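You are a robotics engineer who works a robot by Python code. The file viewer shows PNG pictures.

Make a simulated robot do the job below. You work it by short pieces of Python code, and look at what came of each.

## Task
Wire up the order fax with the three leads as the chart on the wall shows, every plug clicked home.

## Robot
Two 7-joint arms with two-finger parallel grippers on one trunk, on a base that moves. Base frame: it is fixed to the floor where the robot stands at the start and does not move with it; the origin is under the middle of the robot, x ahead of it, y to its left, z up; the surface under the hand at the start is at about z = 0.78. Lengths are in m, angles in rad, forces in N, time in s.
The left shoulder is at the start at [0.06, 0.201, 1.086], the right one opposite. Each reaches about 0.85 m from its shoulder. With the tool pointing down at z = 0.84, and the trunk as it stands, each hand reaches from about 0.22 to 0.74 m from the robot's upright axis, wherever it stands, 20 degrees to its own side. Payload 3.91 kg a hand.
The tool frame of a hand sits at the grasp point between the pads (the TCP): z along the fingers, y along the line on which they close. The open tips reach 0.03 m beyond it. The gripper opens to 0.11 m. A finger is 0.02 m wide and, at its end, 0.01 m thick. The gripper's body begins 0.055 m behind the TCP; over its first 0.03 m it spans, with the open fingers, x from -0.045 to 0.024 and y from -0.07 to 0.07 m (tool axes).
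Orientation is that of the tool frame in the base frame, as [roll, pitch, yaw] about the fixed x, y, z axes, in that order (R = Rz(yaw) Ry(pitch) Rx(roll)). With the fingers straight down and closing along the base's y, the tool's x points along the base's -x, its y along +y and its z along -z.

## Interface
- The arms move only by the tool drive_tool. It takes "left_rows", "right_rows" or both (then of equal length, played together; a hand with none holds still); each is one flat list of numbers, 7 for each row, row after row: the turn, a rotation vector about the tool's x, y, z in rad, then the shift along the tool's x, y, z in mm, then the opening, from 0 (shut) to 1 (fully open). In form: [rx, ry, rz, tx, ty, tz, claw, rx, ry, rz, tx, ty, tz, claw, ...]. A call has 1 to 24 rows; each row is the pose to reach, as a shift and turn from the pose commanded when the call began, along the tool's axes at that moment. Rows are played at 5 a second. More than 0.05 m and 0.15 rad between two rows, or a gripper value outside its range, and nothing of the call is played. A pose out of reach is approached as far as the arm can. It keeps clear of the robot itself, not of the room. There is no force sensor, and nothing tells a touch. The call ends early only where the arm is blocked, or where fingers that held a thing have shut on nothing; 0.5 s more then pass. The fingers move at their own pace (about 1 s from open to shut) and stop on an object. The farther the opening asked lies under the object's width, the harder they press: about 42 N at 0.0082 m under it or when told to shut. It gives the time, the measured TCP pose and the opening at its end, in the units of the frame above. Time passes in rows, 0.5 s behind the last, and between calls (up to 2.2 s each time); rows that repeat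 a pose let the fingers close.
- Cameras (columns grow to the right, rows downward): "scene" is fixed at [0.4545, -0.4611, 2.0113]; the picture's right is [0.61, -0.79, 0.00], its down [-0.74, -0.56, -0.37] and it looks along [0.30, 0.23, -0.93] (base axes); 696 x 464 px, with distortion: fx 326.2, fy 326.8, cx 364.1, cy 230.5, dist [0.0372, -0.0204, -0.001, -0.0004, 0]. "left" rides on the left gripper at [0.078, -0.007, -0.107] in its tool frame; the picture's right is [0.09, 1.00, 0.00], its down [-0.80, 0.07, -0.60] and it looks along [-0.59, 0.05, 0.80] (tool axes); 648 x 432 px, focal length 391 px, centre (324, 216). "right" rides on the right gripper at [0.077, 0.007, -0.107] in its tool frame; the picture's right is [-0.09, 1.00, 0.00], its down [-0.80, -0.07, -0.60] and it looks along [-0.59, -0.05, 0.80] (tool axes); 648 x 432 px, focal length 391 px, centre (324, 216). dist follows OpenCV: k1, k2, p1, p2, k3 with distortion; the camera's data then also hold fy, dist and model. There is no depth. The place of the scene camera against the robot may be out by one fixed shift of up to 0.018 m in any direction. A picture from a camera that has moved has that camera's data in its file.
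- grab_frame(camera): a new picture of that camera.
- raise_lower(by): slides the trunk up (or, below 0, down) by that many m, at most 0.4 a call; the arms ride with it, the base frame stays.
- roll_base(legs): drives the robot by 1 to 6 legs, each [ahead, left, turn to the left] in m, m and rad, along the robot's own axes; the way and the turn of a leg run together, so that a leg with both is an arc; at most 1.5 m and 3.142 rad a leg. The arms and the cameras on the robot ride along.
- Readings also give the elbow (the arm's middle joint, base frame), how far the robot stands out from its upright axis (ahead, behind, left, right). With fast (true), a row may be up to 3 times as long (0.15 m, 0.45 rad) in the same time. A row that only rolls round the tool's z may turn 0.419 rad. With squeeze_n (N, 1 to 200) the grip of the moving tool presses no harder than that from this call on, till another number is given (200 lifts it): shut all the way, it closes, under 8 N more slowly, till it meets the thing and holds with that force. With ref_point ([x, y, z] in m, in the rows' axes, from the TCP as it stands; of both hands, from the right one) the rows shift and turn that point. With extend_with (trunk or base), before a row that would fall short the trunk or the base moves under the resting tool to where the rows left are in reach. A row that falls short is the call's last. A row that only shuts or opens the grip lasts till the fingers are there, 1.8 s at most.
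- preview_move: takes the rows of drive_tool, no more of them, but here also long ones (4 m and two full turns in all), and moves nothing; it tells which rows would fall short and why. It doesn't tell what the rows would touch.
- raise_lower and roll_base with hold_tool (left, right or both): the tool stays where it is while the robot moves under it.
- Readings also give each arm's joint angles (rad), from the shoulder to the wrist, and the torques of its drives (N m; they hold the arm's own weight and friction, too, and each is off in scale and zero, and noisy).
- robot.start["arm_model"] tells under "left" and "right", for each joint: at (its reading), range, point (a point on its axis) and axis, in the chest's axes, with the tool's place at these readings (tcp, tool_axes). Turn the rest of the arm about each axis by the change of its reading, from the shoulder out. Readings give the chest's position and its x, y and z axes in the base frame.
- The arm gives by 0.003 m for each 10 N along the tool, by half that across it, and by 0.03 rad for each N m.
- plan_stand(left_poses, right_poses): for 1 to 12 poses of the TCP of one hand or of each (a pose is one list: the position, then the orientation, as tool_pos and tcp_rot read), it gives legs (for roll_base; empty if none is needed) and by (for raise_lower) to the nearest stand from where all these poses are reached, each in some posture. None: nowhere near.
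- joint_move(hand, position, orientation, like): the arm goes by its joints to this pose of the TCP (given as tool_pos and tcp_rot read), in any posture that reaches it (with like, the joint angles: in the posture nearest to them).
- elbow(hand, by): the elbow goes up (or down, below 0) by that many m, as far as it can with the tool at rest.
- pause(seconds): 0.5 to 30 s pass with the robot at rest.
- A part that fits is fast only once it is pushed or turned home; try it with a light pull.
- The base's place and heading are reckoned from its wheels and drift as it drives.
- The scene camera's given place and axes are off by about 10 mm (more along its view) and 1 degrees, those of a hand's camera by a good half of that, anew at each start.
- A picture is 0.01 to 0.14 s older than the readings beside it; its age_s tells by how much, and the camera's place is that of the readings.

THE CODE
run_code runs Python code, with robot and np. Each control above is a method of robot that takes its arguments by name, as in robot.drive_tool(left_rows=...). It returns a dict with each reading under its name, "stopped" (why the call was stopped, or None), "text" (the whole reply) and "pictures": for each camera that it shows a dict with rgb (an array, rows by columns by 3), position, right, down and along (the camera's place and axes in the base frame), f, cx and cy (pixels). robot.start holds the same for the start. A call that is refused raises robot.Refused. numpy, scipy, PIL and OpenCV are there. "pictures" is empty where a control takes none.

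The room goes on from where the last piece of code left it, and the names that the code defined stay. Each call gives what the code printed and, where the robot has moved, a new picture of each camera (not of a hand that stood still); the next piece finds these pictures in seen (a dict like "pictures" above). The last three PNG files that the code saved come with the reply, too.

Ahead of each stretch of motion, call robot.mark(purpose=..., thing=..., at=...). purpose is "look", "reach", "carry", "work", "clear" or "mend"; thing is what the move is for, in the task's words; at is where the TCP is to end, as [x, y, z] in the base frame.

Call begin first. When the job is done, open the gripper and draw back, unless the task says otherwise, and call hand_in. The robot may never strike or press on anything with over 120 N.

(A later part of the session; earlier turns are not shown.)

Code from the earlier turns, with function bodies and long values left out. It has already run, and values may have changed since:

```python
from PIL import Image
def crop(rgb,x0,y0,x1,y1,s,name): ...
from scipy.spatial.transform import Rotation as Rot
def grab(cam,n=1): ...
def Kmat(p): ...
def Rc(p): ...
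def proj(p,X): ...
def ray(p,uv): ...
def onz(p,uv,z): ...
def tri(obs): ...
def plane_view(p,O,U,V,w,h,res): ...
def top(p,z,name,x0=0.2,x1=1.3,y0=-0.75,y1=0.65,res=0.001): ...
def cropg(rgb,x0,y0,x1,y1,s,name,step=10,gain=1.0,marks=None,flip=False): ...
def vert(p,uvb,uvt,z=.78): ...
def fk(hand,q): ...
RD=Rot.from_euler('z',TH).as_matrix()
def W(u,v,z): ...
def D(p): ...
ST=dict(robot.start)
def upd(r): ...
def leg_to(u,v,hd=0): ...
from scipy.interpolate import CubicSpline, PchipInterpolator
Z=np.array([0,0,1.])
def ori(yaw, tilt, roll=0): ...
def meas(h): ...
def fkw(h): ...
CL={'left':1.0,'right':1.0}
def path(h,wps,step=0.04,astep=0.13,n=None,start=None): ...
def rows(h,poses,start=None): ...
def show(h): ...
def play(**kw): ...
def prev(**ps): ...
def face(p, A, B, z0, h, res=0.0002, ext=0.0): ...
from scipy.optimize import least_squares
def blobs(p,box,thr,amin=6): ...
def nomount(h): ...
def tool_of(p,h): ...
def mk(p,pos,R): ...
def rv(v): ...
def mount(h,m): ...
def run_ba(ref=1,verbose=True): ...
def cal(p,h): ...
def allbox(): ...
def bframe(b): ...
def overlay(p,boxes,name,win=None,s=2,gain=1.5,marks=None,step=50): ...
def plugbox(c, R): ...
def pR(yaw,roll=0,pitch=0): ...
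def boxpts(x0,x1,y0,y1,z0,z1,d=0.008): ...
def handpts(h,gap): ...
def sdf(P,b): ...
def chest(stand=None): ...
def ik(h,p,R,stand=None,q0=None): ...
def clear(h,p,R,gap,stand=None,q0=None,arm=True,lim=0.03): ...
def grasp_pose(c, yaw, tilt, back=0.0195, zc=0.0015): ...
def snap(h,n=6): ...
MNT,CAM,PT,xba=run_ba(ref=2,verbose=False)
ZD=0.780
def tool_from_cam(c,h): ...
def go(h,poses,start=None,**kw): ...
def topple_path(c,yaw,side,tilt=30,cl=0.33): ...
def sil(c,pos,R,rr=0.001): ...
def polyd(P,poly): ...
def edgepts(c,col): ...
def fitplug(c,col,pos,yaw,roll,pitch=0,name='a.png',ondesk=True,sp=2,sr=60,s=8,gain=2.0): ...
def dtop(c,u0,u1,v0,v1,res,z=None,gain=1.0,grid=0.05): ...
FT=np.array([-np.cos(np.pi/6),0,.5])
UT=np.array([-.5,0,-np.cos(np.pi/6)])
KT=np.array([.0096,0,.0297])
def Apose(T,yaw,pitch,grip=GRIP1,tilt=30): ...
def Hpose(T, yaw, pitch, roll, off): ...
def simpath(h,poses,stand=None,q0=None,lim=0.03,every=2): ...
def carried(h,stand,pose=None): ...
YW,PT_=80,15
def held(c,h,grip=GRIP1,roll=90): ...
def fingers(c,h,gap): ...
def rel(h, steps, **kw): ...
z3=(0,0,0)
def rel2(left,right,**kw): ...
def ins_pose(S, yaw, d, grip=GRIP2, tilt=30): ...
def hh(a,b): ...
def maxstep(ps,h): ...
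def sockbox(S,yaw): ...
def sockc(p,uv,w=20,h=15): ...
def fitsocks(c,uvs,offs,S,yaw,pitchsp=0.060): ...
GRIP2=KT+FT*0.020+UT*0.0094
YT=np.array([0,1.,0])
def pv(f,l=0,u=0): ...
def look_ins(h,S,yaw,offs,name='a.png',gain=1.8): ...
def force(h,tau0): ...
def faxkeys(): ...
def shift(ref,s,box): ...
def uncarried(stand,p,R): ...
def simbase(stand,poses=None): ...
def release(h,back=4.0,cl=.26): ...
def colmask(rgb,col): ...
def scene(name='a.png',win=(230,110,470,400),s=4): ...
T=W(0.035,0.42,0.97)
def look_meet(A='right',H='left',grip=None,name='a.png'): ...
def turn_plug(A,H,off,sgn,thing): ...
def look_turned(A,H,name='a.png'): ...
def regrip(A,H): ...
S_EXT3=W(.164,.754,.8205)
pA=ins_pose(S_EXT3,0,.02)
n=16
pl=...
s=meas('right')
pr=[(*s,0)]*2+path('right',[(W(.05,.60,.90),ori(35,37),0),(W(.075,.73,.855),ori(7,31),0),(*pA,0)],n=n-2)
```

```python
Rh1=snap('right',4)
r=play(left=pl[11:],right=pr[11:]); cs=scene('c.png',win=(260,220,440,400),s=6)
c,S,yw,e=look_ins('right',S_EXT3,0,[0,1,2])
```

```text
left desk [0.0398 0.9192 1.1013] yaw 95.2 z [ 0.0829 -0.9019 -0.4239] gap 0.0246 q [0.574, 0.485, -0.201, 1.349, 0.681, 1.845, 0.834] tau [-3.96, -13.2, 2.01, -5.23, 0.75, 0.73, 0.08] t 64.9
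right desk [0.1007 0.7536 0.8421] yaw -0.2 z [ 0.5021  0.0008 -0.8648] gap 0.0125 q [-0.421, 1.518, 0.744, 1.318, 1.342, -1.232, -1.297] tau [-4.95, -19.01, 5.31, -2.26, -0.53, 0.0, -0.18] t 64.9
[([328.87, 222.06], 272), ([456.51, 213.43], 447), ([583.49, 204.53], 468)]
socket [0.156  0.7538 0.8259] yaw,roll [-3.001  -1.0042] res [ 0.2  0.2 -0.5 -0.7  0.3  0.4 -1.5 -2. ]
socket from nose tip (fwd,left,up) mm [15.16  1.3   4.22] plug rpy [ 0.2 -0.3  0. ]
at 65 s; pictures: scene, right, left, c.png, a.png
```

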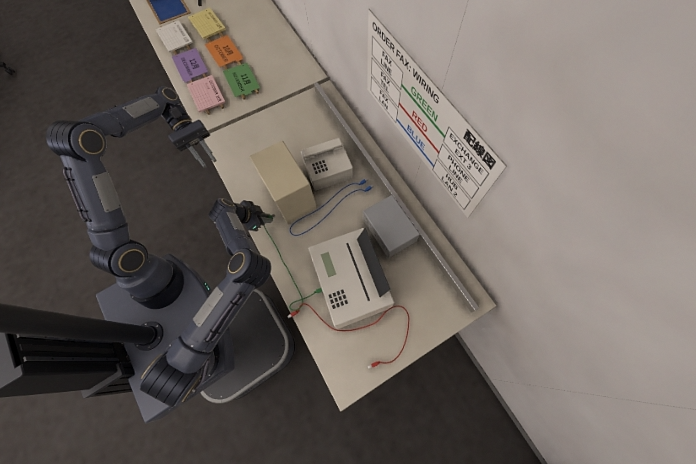

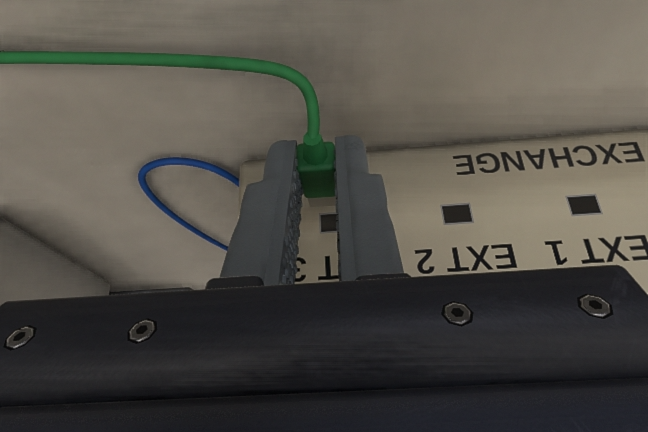

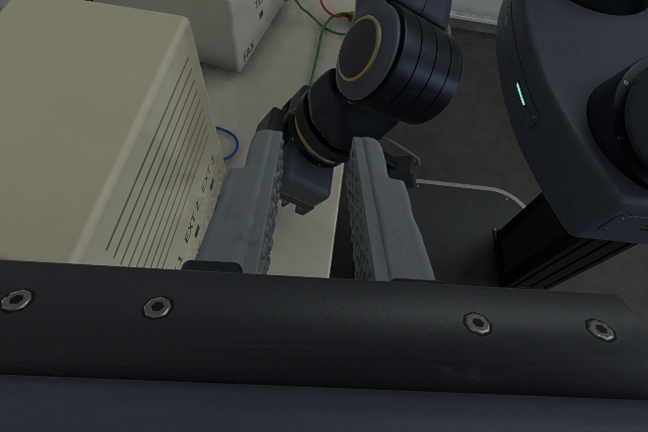

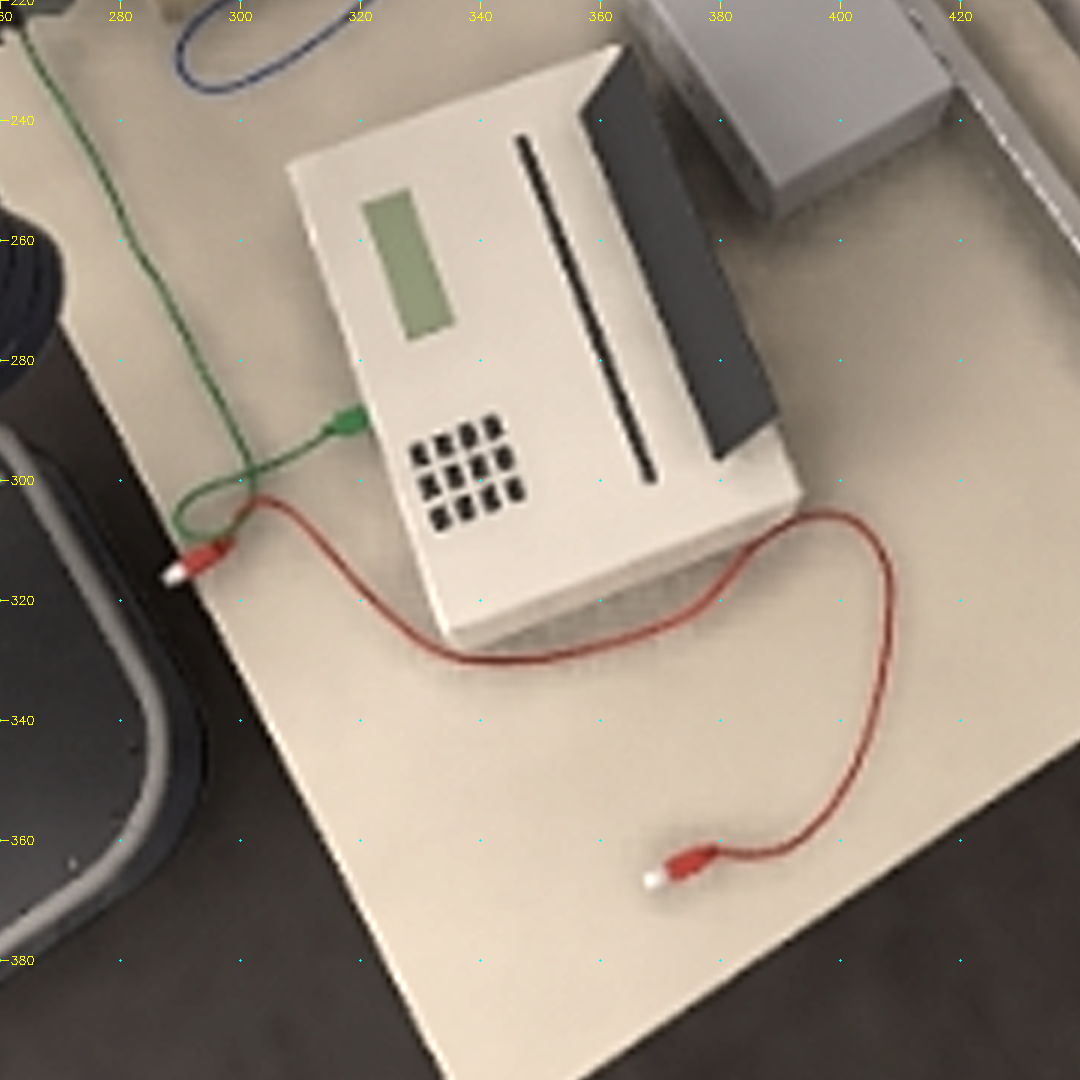

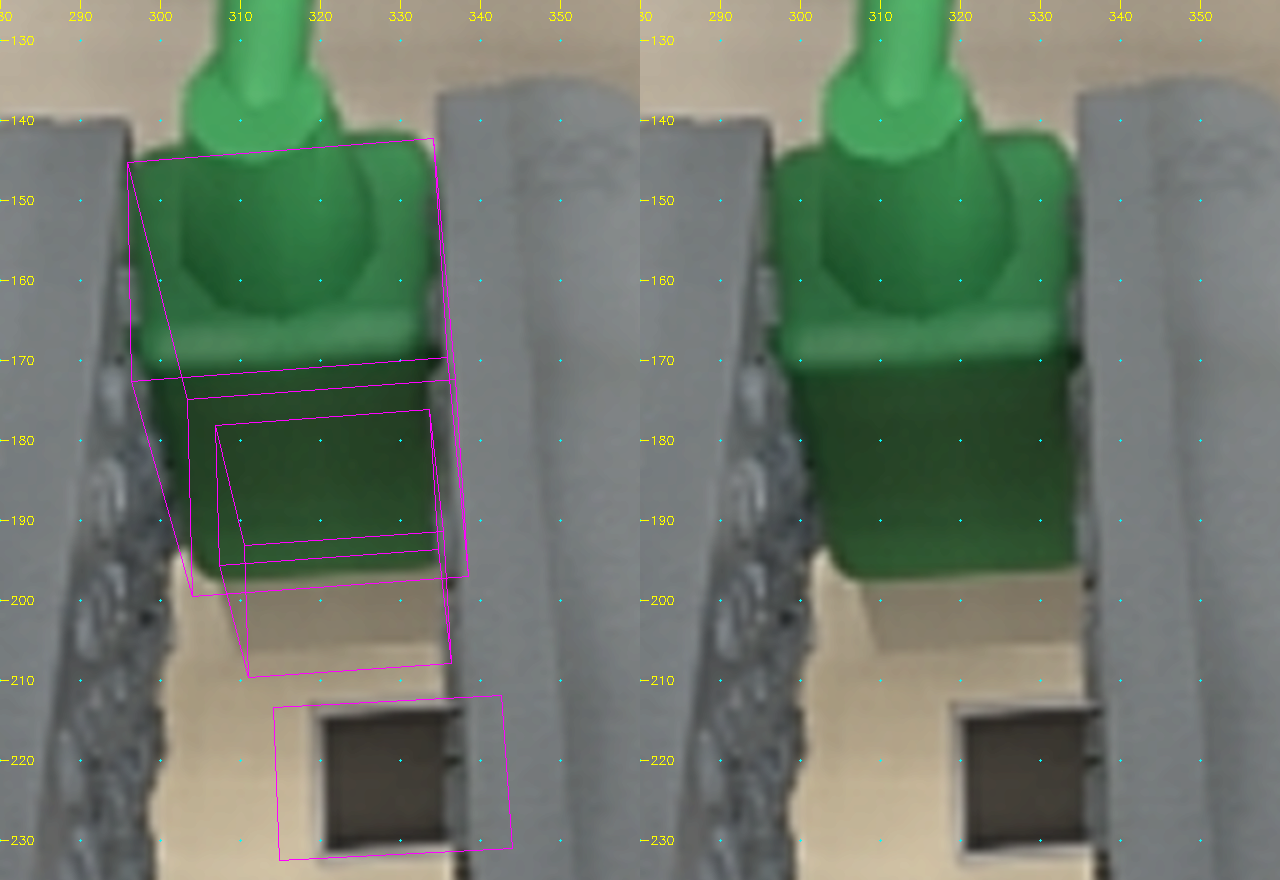

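```python
def fitpts(c,U,offs,S,yaw,sy=2):
    U=np.array(U)
    def f(x): return np.r_[(proj(c,x[:3]/1000+np.outer(offs,pR(x[3],x[4])[:,1])*.06)-U).ravel()/.15,(x[3]-yaw)/sy,x[4]/.2]
    o=least_squares(f,np.r_[S*1000,yaw,0]); print('socket',D(o.x[:3]/1000),'yaw,roll',o.x[3:],'res',np.round(o.fun,1)); return o.x[:3]/1000,o.x[3]
def fitsocks(c,uvs,offs,S,yaw,sy=0.3):
    cs=[sockc(c,q) for q in uvs]; print([(np.round(a,2).tolist(),round(b)) for a,b in cs]); return fitpts(c,[a for a,b in cs],offs,S,yaw,sy)
def err(c,h,S):
    P,Rp=held(c,h,GRIP2,0); return Rp.T@(S-P)*1000-[14,0,0]
GRIP2=KT+FT*0.020+UT*0.0088
S,yw=fitpts(c,[(333.1,221.8),(456.51,213.43),(583.49,204.53)],[0,1,2],S_EXT3,0,.5); e=err(c,'right',S); print(e)
d=e-[3,-.2,0]
rel('right',[(z3,pv(d[0]*.45,d[1]*.7,d[2]*.7),0),(z3,pv(d[0]*.82,d[1],d[2]),0),(z3,pv(*d),0)])
c,S,yw,e=look_ins('right',S,yw,[1,2]); tau0=np.array(ST['right_joint torques'])
```

```text
socket [0.1646 0.7556 0.8224] yaw,roll [-0.2723  0.0631] res [ 0.1  0.4 -0.1 -0.6  0.1  0.2 -0.5  0.3]
[23.8328  2.9992  1.3366]
right desk [0.1214 0.7558 0.8427] yaw -0.2 z [ 0.5021  0.0008 -0.8648] gap 0.0125 q [-0.417, 1.531, 0.742, 1.243, 1.356, -1.211, -1.368] tau [-5.37, -19.65, 5.25, -2.28, -0.51, 0.02, -0.17] t 65.8
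[([459.38, 192.36], 541), ([600.29, 182.11], 568)]
socket [0.1667 0.7574 0.8214] yaw,roll [-0.2764  0.004 ] res [ 0.  0. -0. -0. -0.  0.]
socket from nose tip (fwd,left,up) mm [ 3.17 -0.35 -0.  ] plug rpy [ 0.2 -0.3 -0. ]
at 66 s; pictures: scene, right, a.png
```

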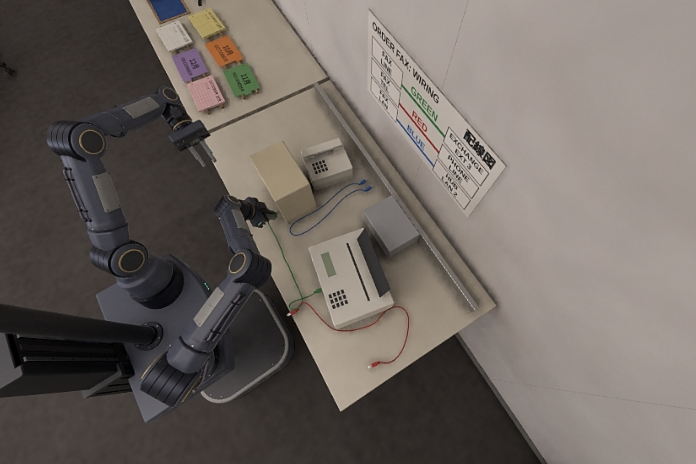

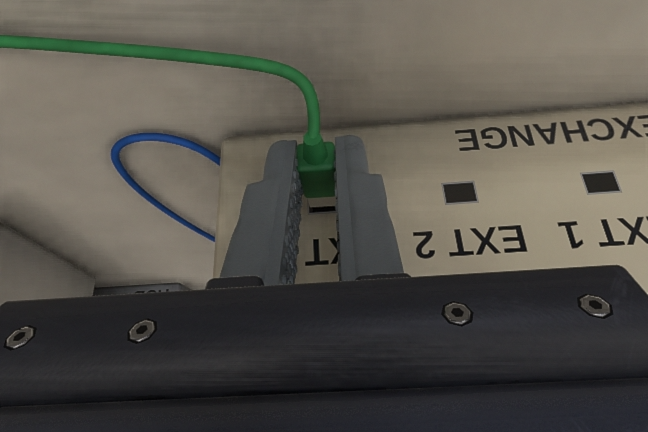

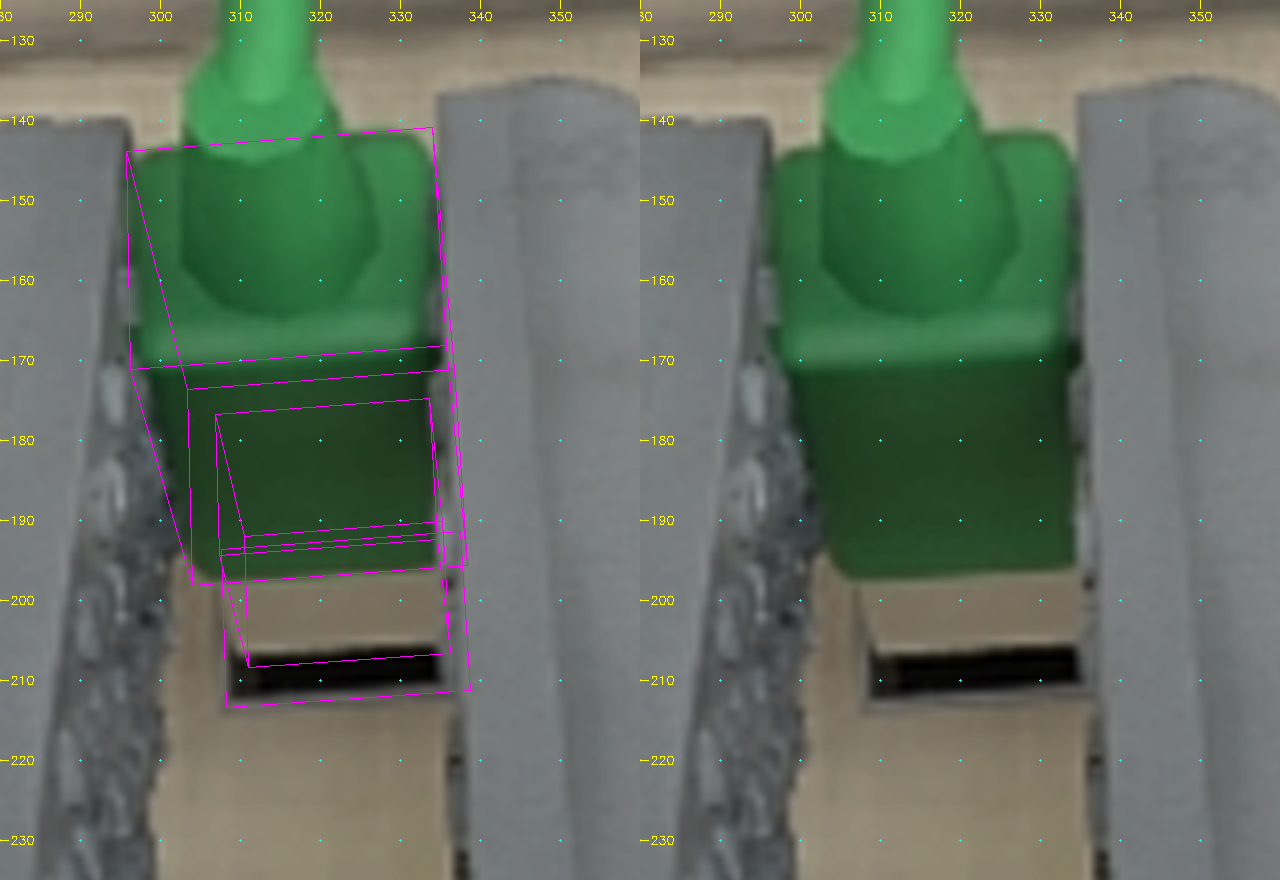

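```python
Sb=grab('scene',6)
def push(h,e,extra=6.5,lat=-.3,up=-.2):
    tot=e[0]+12.6+extra; return rel(h,[(z3,pv(a,e[1]-lat,e[2]-up),0) for a in (2.5,6,10,14,(14+tot)/2,tot)])
robot.mark(purpose='work',thing='green lead: push into EXCHANGE EXT 3',at=ins_pose(S,yw,-.0126)[0].tolist())
push('right',e)
c,S,yw,e=look_ins('right',S,yw,[1,2]); print('force',force('right',tau0)); print('exch shift',shift(Sb,grab('scene',6),(272,175,312,215)))
```

```text
right desk [0.1383 0.7553 0.8429] yaw 0.0 z [ 0.4925 -0.0009 -0.8703] gap 0.0125 q [-0.41, 1.543, 0.745, 1.173, 1.382, -1.197, -1.445] tau [-2.95, -22.97, 3.71, -6.83, -2.51, 0.13, -0.27] t 67.3
[([469.41, 174.54], 638), ([624.56, 163.38], 673)]
socket [0.1641 0.7561 0.8211] yaw,roll [-0.2566 -0.0166] res [-0.  -0.   0.   0.   0.1 -0.1]
socket from nose tip (fwd,left,up) mm [-13.32  -0.38  -0.01] plug rpy [-0.   0.5  0. ]
force [11.2  1.8 -0.5]
exch shift (array([ 0.12, -0.36], dtype=float32), 0.929)
at 67 s; pictures: scene, right, a.png
```

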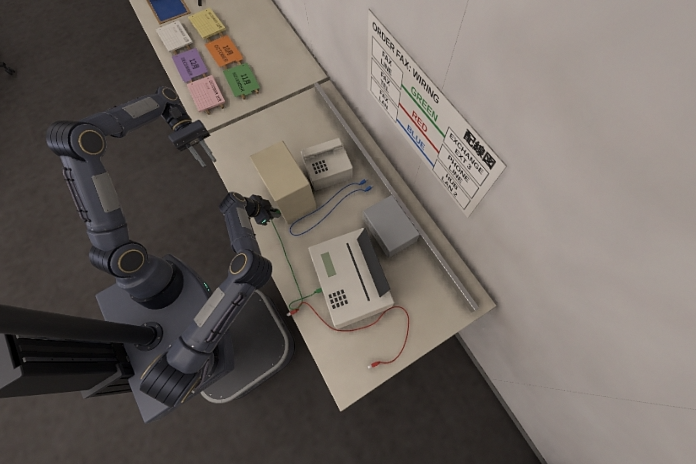

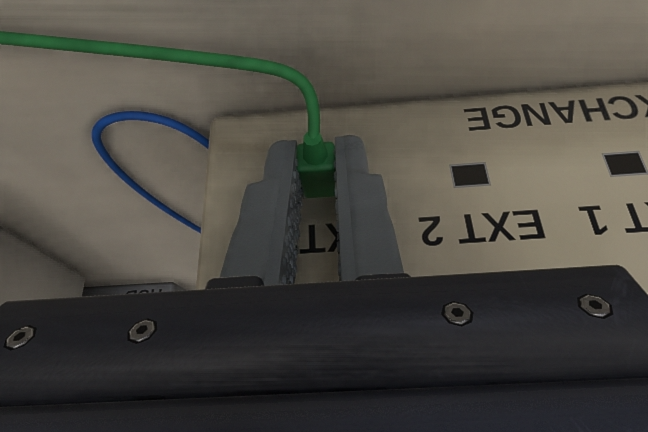

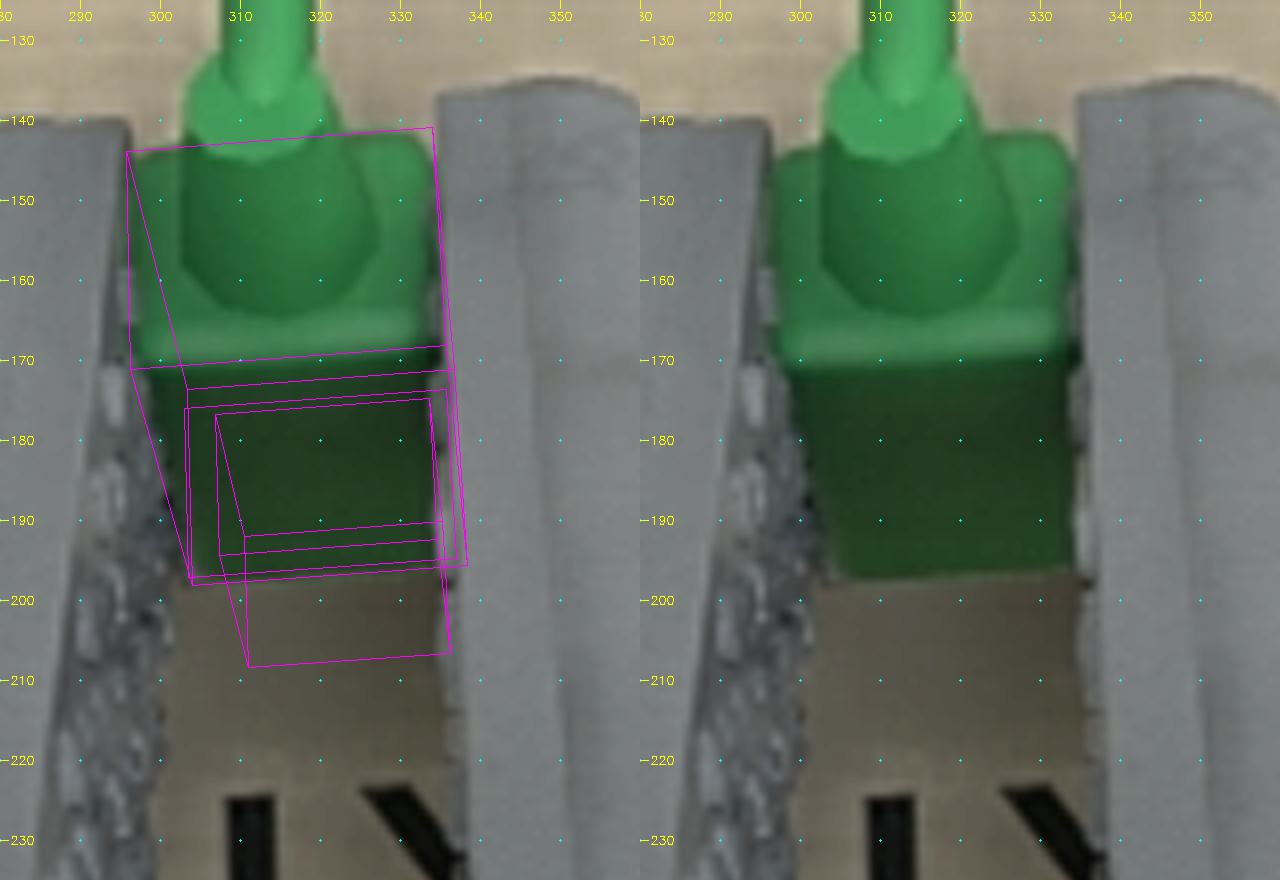

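```python
robot.mark(purpose='work',thing='green lead in EXT 3: light pull',at=ST['right_tool_pos'])
rel('right',[(z3,pv(-6),0),(z3,pv(-10.2),0)])
c,S,yw,e=look_ins('right',S,yw,[1,2]); print('force',force('right',tau0))
s=grab('scene',12); cs=cal(s,'scene'); Image.fromarray(dtop(cs,-.05,.42,0,.55,.0005,ZD+.007,gain=1.3)).save('b.png')
Lx=snap('left',10); cropg(Lx['rgb'],280,0,380,60,12,'c.png',gain=1.8);
```

```text
right desk [0.1379 0.7553 0.8425] yaw -0.1 z [ 0.5021  0.0003 -0.8648] gap 0.0125 q [-0.412, 1.538, 0.738, 1.194, 1.367, -1.194, -1.419] tau [-6.92, -18.25, 5.33, -0.91, 0.38, -0.48, -0.19] t 67.9
[([469.39, 174.46], 641), ([624.64, 163.11], 665)]
socket [0.1654 0.7558 0.821 ] yaw,roll [-0.3293  0.063 ] res [ 0.   0.1 -0.  -0.1 -0.2  0.3]
socket from nose tip (fwd,left,up) mm [-13.62  -0.48   0.22] plug rpy [ 0.2 -0.3 -0. ]
force [-5.1 -2.5  1.1]
at 68 s; pictures: scene, a.png, b.png, c.png
```

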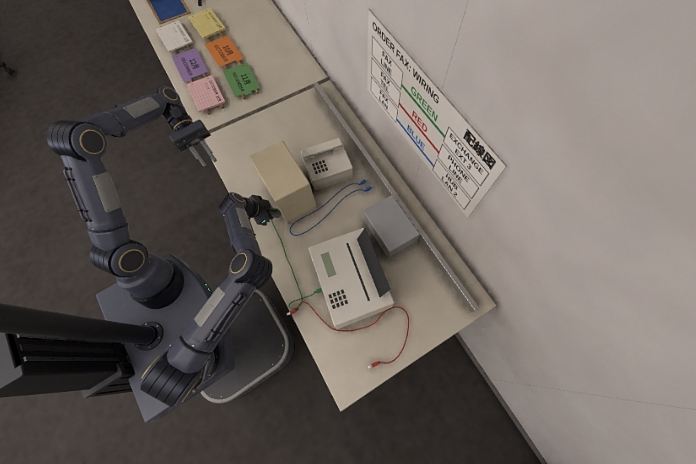

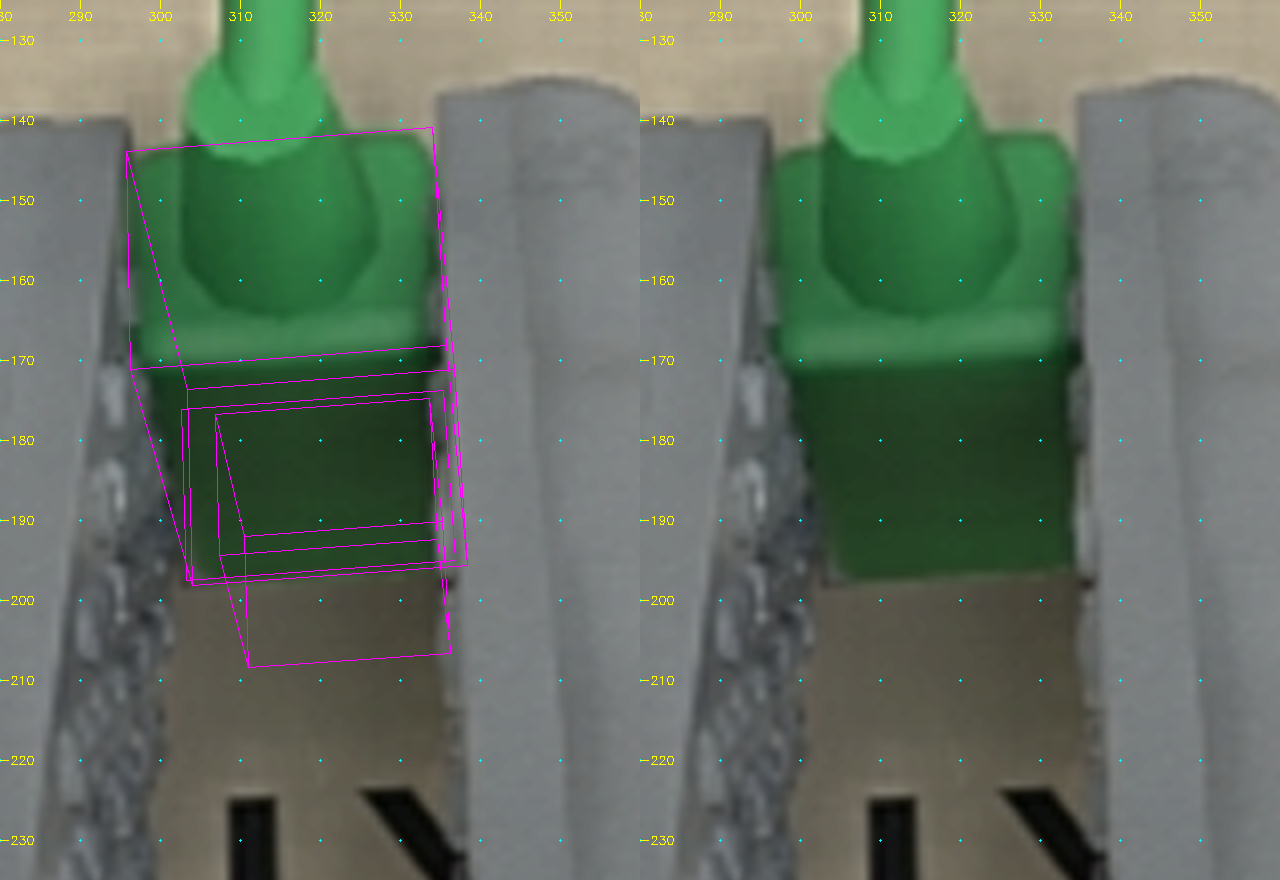

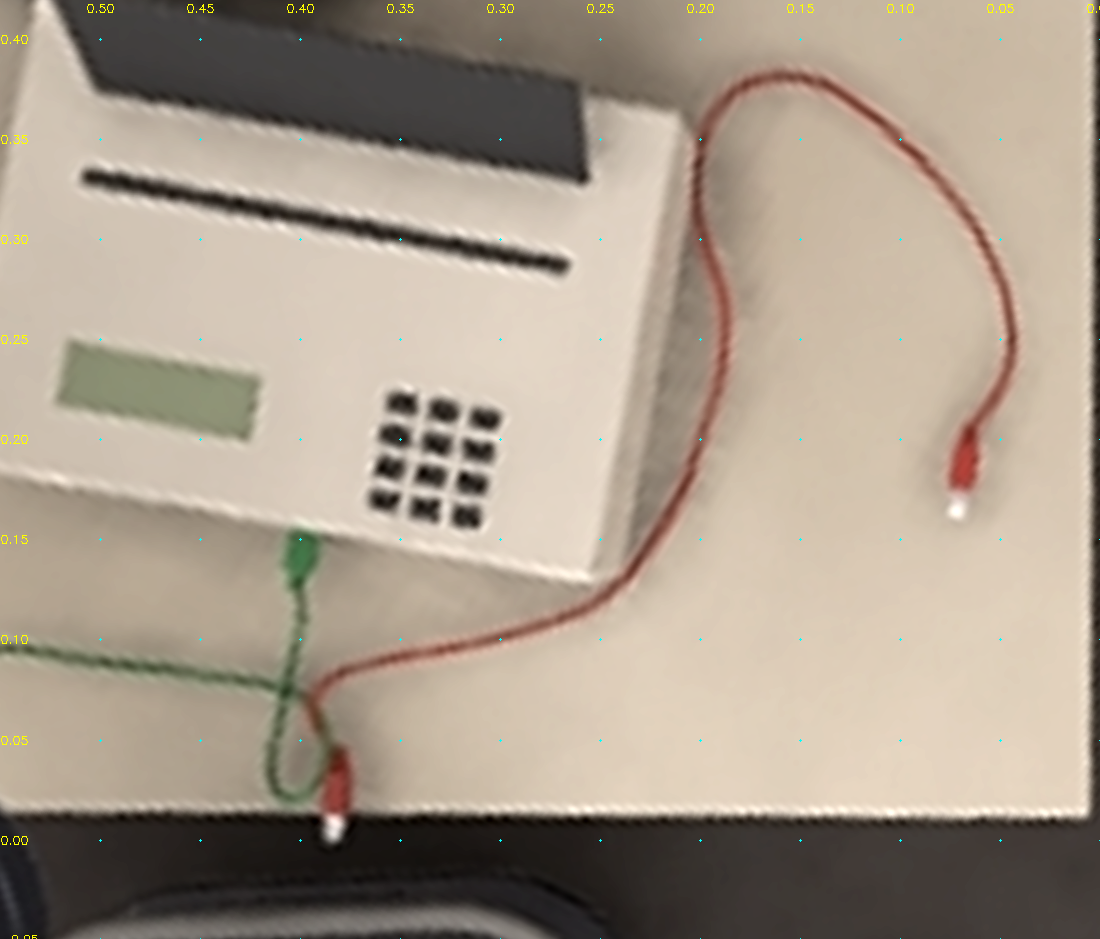

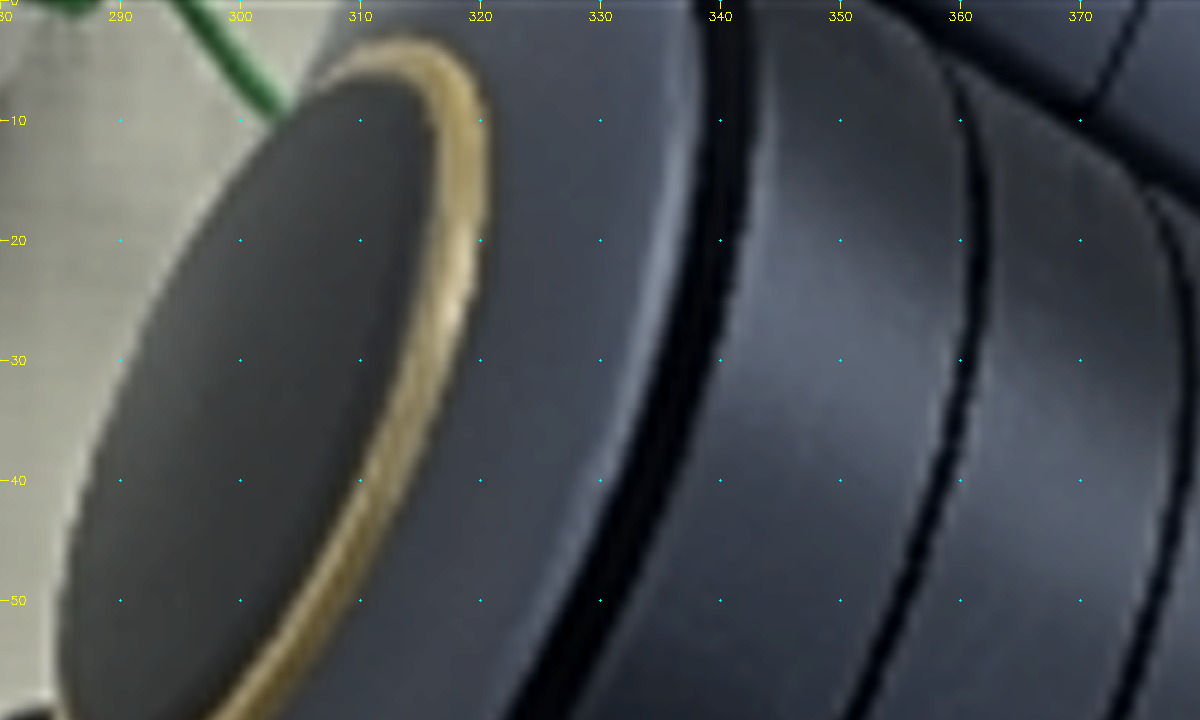

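```python
def handpts(h,gap):
    t,R=MNT[h]; g=gap/2; w=max(.057,g+.016)
    return {'finger':np.vstack([boxpts(-.01,.01,g,g+.01,.01,.03,.004),boxpts(-.01,.01,-g-.01,-g,.01,.03,.004),boxpts(-.01,.01,g,g+.016,-.055,.01),boxpts(-.01,.01,-g-.016,-g,-.055,.01)]),
     'body':np.vstack([boxpts(-.024,.024,-w,w,-.125,-.055),boxpts(-.047,-.024,-.025,.025,-.13,-.07),boxpts(-.037,.037,-.037,.037,-.17,-.125)]),
     'cam':t+boxpts(-.024,.024,-.024,.024,-.03,.003)@R.T}
def fu(t): a=np.radians(t); return np.array([-np.cos(a),0,np.sin(a)]),np.array([-np.sin(a),0,-np.cos(a)])
KF=np.array([-.0096,0,.0297])
def NOSE(t,up=.004,gap=.0025): f,u=fu(t); return KF+f*gap+u*up     # boot's front centre in the tool, for a grip by the nose
def nose_pose(c,yaw,t,up=.004): R=ori(yaw+180,t); return c-R@NOSE(t,up),R
def Npose(T,yaw,pitch,t,ysign,up=.004):
    P=pR(yaw,0,-pitch); f,u=fu(t); yy=P[:,2]*ysign
    R=np.stack([-P[:,0],yy,np.cross(-P[:,0],yy)],1)@np.stack([f,YT,np.cross(f,YT)],1).T; return T-R@NOSE(t,up),R
r1=W(.013,.383,ZD+.007); pn=nose_pose(r1,178,20)
p0,R0_=meas('right'); CL['right']=.26
pr=path('right',[(p0-R0_[:,2]*.045,R0_,.26),(W(.03,.55,.89),ori(0,22),.26),(pn[0]+Z*.04,pn[1],.26)]); CL['right']=0
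q=simpath('right',pr+[(*pn,.2)],every=3); prev(right=pr)
T=W(.06,.42,.97)
for yw_ in (-35,-50):
    e=Npose(T,yw_,0,20,-1); p2=path('right',[(pn[0]+Z*.07,pn[1],0),(*e,0)],start=pn); print('---',yw_); simpath('right',p2,q0=q,every=3)
    a=Apose(T,yw_,0,GRIP2); print(clear('left',*a,.03,q0=[0,.5,-.3,2,-.5,.3,1]),hh((*a,.26),(*e,.07)))
```

```text
2 [0.097 0.712 0.883] {} [-0.33  1.37  0.78  1.49  1.41 -1.26 -1.32] 0.0
5 [0.055 0.61  0.887] {} [-0.11  1.19  0.81  1.89  1.41 -1.22 -1.21] 0.0
8 [0.019 0.503 0.878] {} [ 0.15  1.03  0.81  2.22  1.35 -1.13 -1.15] 0.0
11 [-0.002  0.411  0.855] {'cam-chest': 0.0112} [ 0.43  0.92  0.73  2.41  1.16 -1.01 -1.16] 0.0
13 [-0.009  0.384  0.808] {'finger-desk': 0.0028, 'cam-chest': 0.0038} [ 0.54  1.04  0.62  2.41  0.91 -1.03 -1.11] 0.0
every row is in reach
--- -35
2 [-0.007  0.384  0.879] {'cam-chest': 0.0196} [ 0.52  0.77  0.78  2.48  1.18 -0.95 -1.24] 0.0
5 [0.001 0.385 0.89 ] {'cam-chest': 0.0018} [ 0.53  0.8   0.74  2.57  0.83 -1.06 -1.22] 0.0
8 [0.01  0.386 0.901] {'cam-chest': 0.0092} [ 0.88  1.12  0.97  2.63  0.48 -1.34 -1.66] 0.0033
11 [0.02  0.386 0.914] {'cam-chest': 0.0243, 'fore-chest': 0.022} [ 1.5   2.    1.31  2.63  0.28 -1.33 -2.98] 0.0073
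14 [0.031 0.387 0.926] {'fore-chest': 0.0283} [ 1.62  1.67  1.17  2.58  0.16 -0.74 -2.98] 0.0
17 [0.041 0.388 0.939] {} [ 1.65  1.52  1.15  2.45 -0.03 -0.26 -2.98] 0.0
20 [0.05  0.389 0.95 ] {} [ 1.63  1.5   1.2   2.29 -0.22  0.12 -2.98] 0.0
23 [0.058 0.39  0.96 ] {} [ 1.58  1.57  1.31  2.14 -0.4   0.45 -2.98] 0.0
26 [0.066 0.391 0.97 ] {} [ 1.5   1.68  1.46  1.99 -0.57  0.77 -2.98] 0.0
({}, array([-0.83,  0.68, -0.03,  1.94, -0.88,  0.37,  0.89]), 0.0) 0.011364245487627067
--- -50
2 [-0.007  0.384  0.88 ] {'cam-chest': 0.0197} [ 0.52  0.77  0.78  2.48  1.18 -0.95 -1.24] 0.0
5 [0.001 0.385 0.891] {'cam-chest': 0.0016} [ 0.49  0.8   0.73  2.57  0.86 -1.1  -1.22] 0.0
8 [0.01  0.386 0.904] {'cam-chest': 0.0089} [ 0.8   1.12  0.95  2.63  0.51 -1.45 -1.65] 0.004
11 [0.02  0.387 0.917] {'cam-chest': 0.0226, 'fore-chest': 0.0133} [ 1.42  2.01  1.26  2.63  0.13 -1.42 -2.98] 0.0126
14 [0.03  0.387 0.931] {'body-chest': 0.0261, 'fore-chest': 0.0252} [ 1.57  1.7   1.12  2.62 -0.01 -0.9  -2.98] 0.0
17 [0.039 0.388 0.944] {'fore-chest': 0.027} [ 1.63  1.55  1.11  2.51 -0.2  -0.43 -2.98] 0.0
20 [0.048 0.389 0.956] {} [ 1.65  1.53  1.19  2.38 -0.38 -0.06 -2.98] 0.0
23 [0.056 0.39  0.967] {} [ 1.63  1.59  1.31  2.24 -0.55  0.28 -2.98] 0.0
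24 [0.058 0.39  0.97 ] {} [ 1.61  1.63  1.36  2.2  -0.61  0.39 -2.98] 0.0
({}, array([-0.56,  0.67,  0.21,  1.94, -0.83,  0.37,  0.48]), 0.0) 0.011364245487627097
at 68 s; pictures: scene
```

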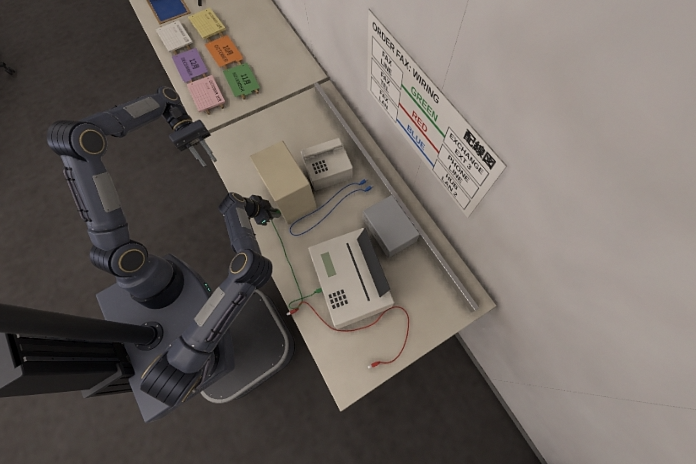

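```python
def frame_pose(T,P,grip,fvec,yvec):
    # tool pose that holds the plug (frame P at T): tool vector fvec along the plug's axis, tool y along yvec
    R=np.stack([P[:,0],yvec,np.cross(P[:,0],yvec)],1)@np.stack([fvec,YT,np.cross(fvec,YT)],1).T; return T-R@grip,R
def jpath(h,qs,cl,stand=None,n=None,end=None):
    c,Cc=chest(stand); s=np.r_[0,np.cumsum([np.linalg.norm(np.subtract(a,b)) for a,b in zip(qs,qs[1:])])]; sp=PchipInterpolator(s,np.array(qs)); t=np.linspace(0,s[-1],120); ps=[]
    for a in t: p,R,_,_=fk(h,sp(a)); ps.append((c+Cc@p,Rot.from_matrix(Cc@R).as_matrix()))
    L=np.r_[0,np.cumsum([max(np.linalg.norm(a[0]-b[0])/.042,Rot.from_matrix(a[1].T@b[1]).magnitude()/.125) for a,b in zip(ps,ps[1:])])]; n=n or int(np.ceil(L[-1])); out=[]
    for i in range(1,n+1):
        p,R,_,_=fk(h,sp(np.interp(i/n*L[-1],L,t))); out.append((c+Cc@p,Rot.from_matrix(Cc@R).as_matrix(),cl))
    if end is not None: out[-1]=(*end,cl)
    return out
pn=nose_pose(r1,178,15); qn,_=ik('right',pn[0]+Z*.05,pn[1],q0=q)
S_TEL=W(.1703,.4465,.8208); qi,_=ik('left',*ins_pose(S_TEL,-10.9,.02),q0=[0,1,.7,2,1,-1,-1.2]); print(qn,qi)
res=[]
for u in (.08,.14):
  for yaw in (-60,-75,-90):
    for roll in (0,20,-20):
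      for pit in (0,15):
        T=W(u,.42,.99); P=pR(yaw,roll,-pit); hp=frame_pose(T,P,NOSE(15),-fu(15)[0],-P[:,2]); ap=frame_pose(T,P,GRIP2,FT,P[:,1])
        qh,eh=ik('right',*hp,q0=qn); qa,ea=ik('left',*ap,q0=[.3,.4,.3,2,.6,.7,-1.9])
        res.append((round(np.linalg.norm(qh-qn),2),u,yaw,roll,pit,np.round(qh,1).tolist(),round(eh,3),np.round(qa,1).tolist(),round(ea,3),np.round(RD.T@hp[1][:,2],2).tolist()))
for r_ in sorted(res)[:14]: print(*r_)
```

```text
[ 0.555   0.8405  0.7767  2.3931  1.3112 -0.9279 -1.3659] [-0.1917  1.2531  0.59    1.7575  1.2303 -0.9349 -1.3761]
1.59 0.14 -90 -20 0 [0.5, 0.6, 0.5, 2.4, -0.0, -1.0, -2.1] 0.0 [-0.4, 1.0, 0.1, 1.1, 0.3, 1.3, -1.1] 0.0 [0.91, 0.26, -0.33]
1.6 0.08 -90 -20 15 [0.2, 0.5, 0.4, 2.6, 0.2, -1.2, -2.3] 0.0 [-0.2, 0.9, 0.2, 1.5, 0.4, 1.0, -1.4] 0.0 [0.91, 0.16, -0.39]
1.62 0.08 -90 -20 0 [0.5, 0.6, 0.5, 2.6, -0.0, -1.2, -2.2] 0.0 [-0.4, 0.9, 0.1, 1.4, 0.3, 1.1, -1.1] 0.0 [0.91, 0.26, -0.33]
1.62 0.14 -90 -20 15 [0.2, 0.5, 0.3, 2.4, 0.2, -1.0, -2.4] 0.0 [-0.2, 1.0, 0.2, 1.2, 0.4, 1.2, -1.4] 0.0 [0.91, 0.16, -0.39]
1.88 0.14 -75 -20 15 [0.6, 0.5, 0.6, 2.4, -0.2, -0.7, -2.3] 0.0 [-0.2, 0.9, 0.2, 1.4, 0.5, 0.9, -1.3] 0.0 [0.83, 0.39, -0.39]
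1.92 0.08 -75 -20 15 [0.5, 0.4, 0.4, 2.6, -0.3, -0.8, -2.3] 0.0 [-0.2, 0.8, 0.2, 1.7, 0.6, 0.7, -1.3] 0.0 [0.83, 0.39, -0.39]
1.98 0.14 -75 -20 0 [0.7, 0.6, 0.6, 2.3, -0.5, -0.7, -2.0] 0.0 [-0.3, 0.9, 0.2, 1.3, 0.2, 1.0, -0.9] 0.0 [0.81, 0.48, -0.33]
2.01 0.08 -75 -20 0 [0.8, 0.5, 0.6, 2.5, -0.5, -0.8, -2.0] 0.0 [-0.4, 0.8, 0.0, 1.5, 0.4, 0.9, -1.0] 0.0 [0.81, 0.48, -0.33]
2.05 0.14 -90 0 15 [0.3, 0.8, 0.2, 2.4, -0.3, -1.5, -2.4] 0.0 [-0.3, 0.9, 0.2, 1.5, 0.4, 0.7, -1.6] 0.0 [0.97, 0.25, -0.07]
2.06 0.14 -90 0 0 [0.3, 0.9, 0.2, 2.4, -0.4, -1.6, -2.1] 0.0 [-0.4, 0.9, 0.1, 1.4, 0.1, 0.8, -1.2] 0.0 [0.97, 0.26, 0.0]
2.22 0.08 -90 0 15 [0.1, 0.9, -0.0, 2.6, -0.3, -1.8, -2.2] 0.0 [-0.2, 0.7, 0.2, 1.7, 0.5, 0.6, -1.6] 0.0 [0.97, 0.25, -0.07]
2.25 0.08 -90 0 0 [0.3, 1.0, 0.1, 2.6, -0.4, -1.8, -2.1] 0.0 [-0.5, 0.7, 0.0, 1.6, 0.2, 0.7, -1.2] 0.0 [0.97, 0.26, 0.0]
2.29 0.14 -75 0 0 [0.6, 0.8, 0.3, 2.3, -0.8, -1.2, -2.0] 0.0 [-0.4, 0.8, 0.2, 1.5, -0.1, 0.7, -0.8] 0.0 [0.87, 0.5, 0.0]
2.3 0.14 -75 0 15 [0.5, 0.7, 0.3, 2.4, -0.7, -1.2, -2.2] 0.0 [-0.3, 0.8, 0.1, 1.7, 0.6, 0.4, -1.5] 0.0 [0.87, 0.49, -0.07]
at 68 s; pictures: none, as the robot has not moved
```

```python
robot.mark(purpose='clear',thing='green lead in EXT 3',at=(p0-R0_[:,2]*.045).tolist())
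release('right')
p0,R0_=meas('right')
pr=path('right',[(p0-R0_[:,2]*.045,R0_,.26),(W(.03,.55,.89),ori(0,22),.26),(pn[0]+Z*.035,pn[1],.24)],step=.04)
pr=[(p0-R0_[:,2]*.018,R0_,.26)]+pr
robot.mark(purpose='reach',thing='red lead, first plug',at=pn[0].tolist())
r=play(right=pr)
c=cal(snap('right',10),'right'); cs=scene('c.png',win=(260,220,440,400),s=6)
cropg(c['rgb'],220,0,440,200,5,'b.png',gain=1.8,step=20);
```

```text
right desk [0.1382 0.7553 0.8425] yaw -0.1 z [ 0.5047  0.0003 -0.8633] gap 0.0284 q [-0.412, 1.539, 0.737, 1.189, 1.367, -1.194, -1.422] tau [-5.72, -18.79, 5.17, -2.79, -0.43, -0.05, -0.23] t 68.7
right desk [-0.0073  0.3838  0.8448] yaw -2.0 z [ 0.257  -0.0066 -0.9664] gap 0.0254 q [0.559, 0.904, 0.756, 2.388, 1.239, -0.953, -1.326] tau [-4.4, -11.35, 4.01, -0.77, -0.14, -0.13, -0.16] t 72.0
at 72 s; pictures: scene, right, c.png, b.png
```

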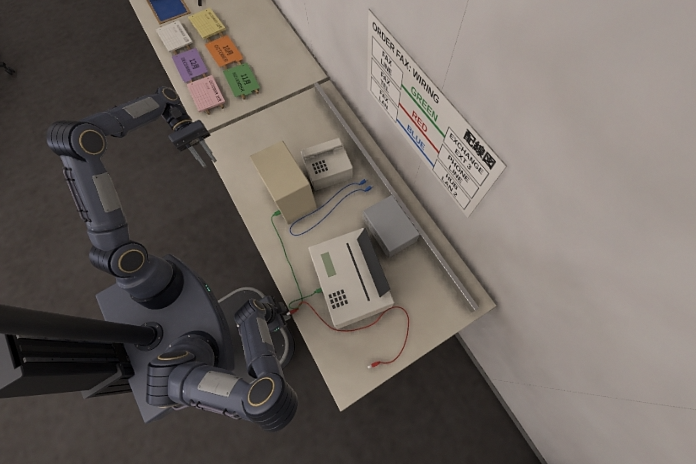

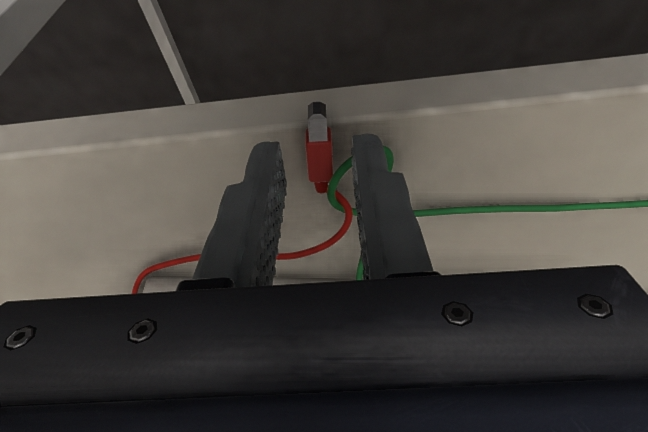

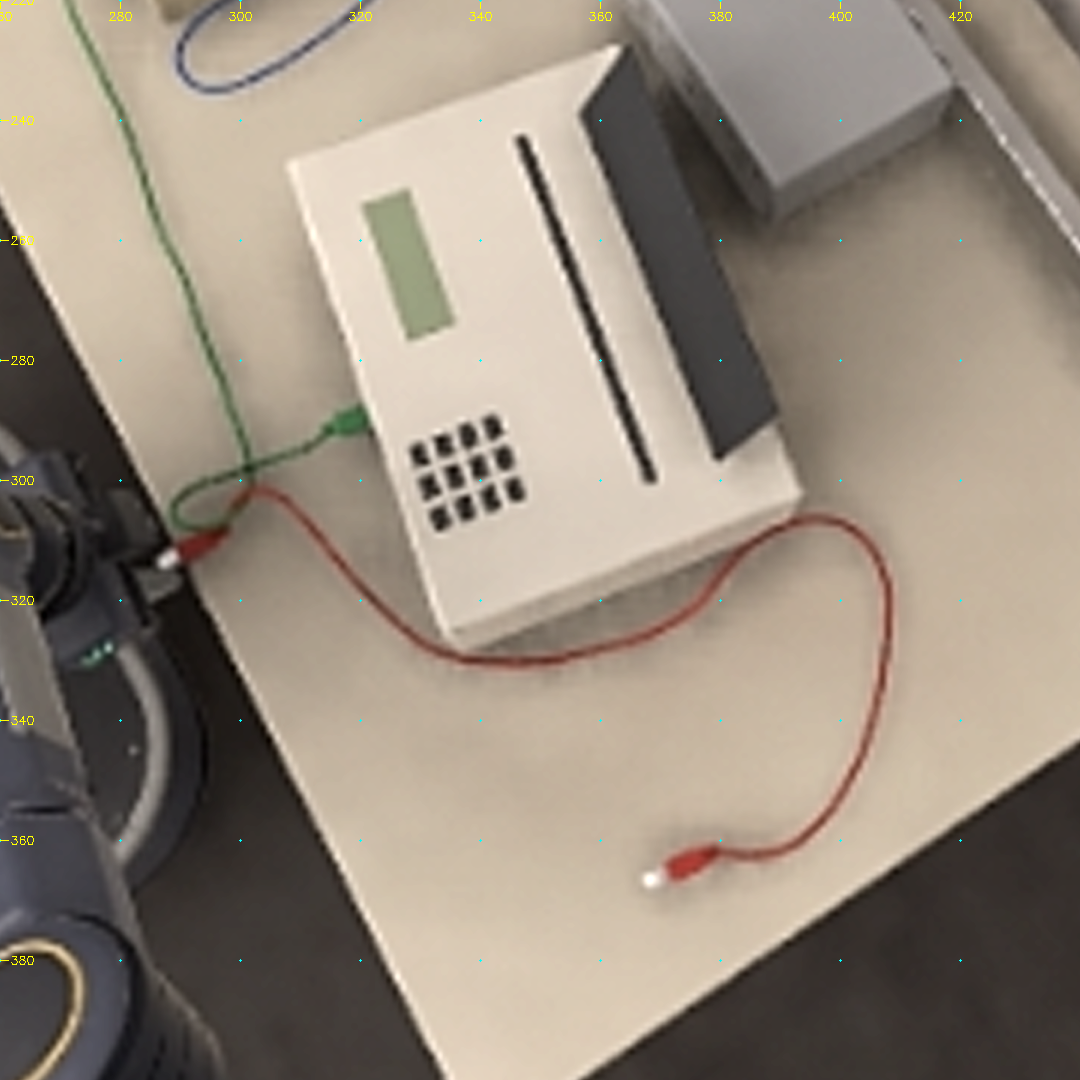

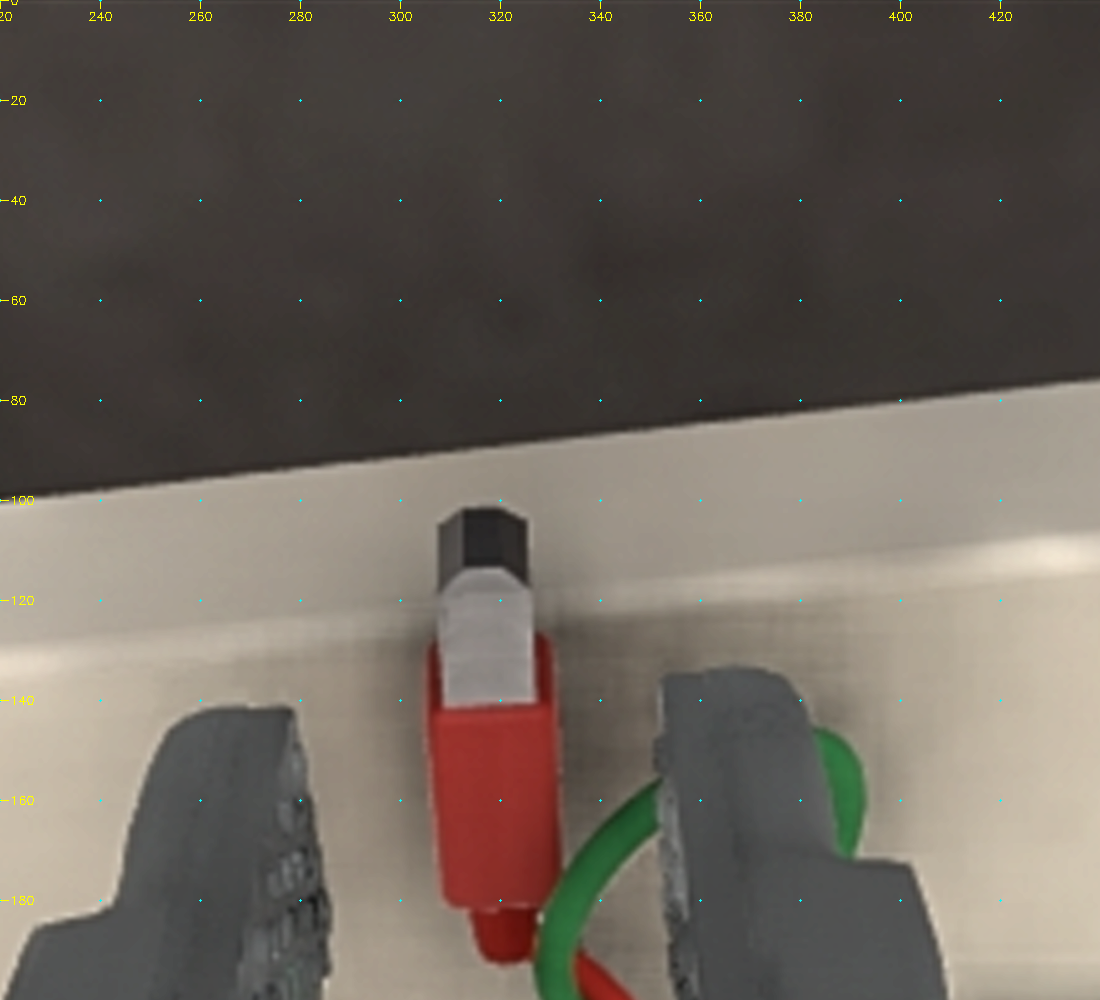

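```python
rp,ra=fitplug(c,'red',onz(c,(318,141),ZD+.0138)-Z*.007,181,90,name='b.png',sr=5)
pn=nose_pose(rp,ra[0],15,.003); st=tool_from_cam(c,'right'); print(clear('right',*pn,.02), 'edge',D(onz(c,(260,128),ZD)),D(onz(c,(380,115),ZD)))
```

```text
plug u,v,z,yaw,roll,pitch [ 13.  382.1 787.1 175.7  88.2   8.9] rms 0.41 193
({'finger-desk': 0.0037, 'cam-chest': 0.0131}, array([ 0.56,  1.04,  0.68,  2.35,  1.09, -1.  , -1.23]), 0.0) edge [0.0114 0.3551 0.78  ] [0.0116 0.4109 0.78  ]
at 72 s; pictures: b.png
```

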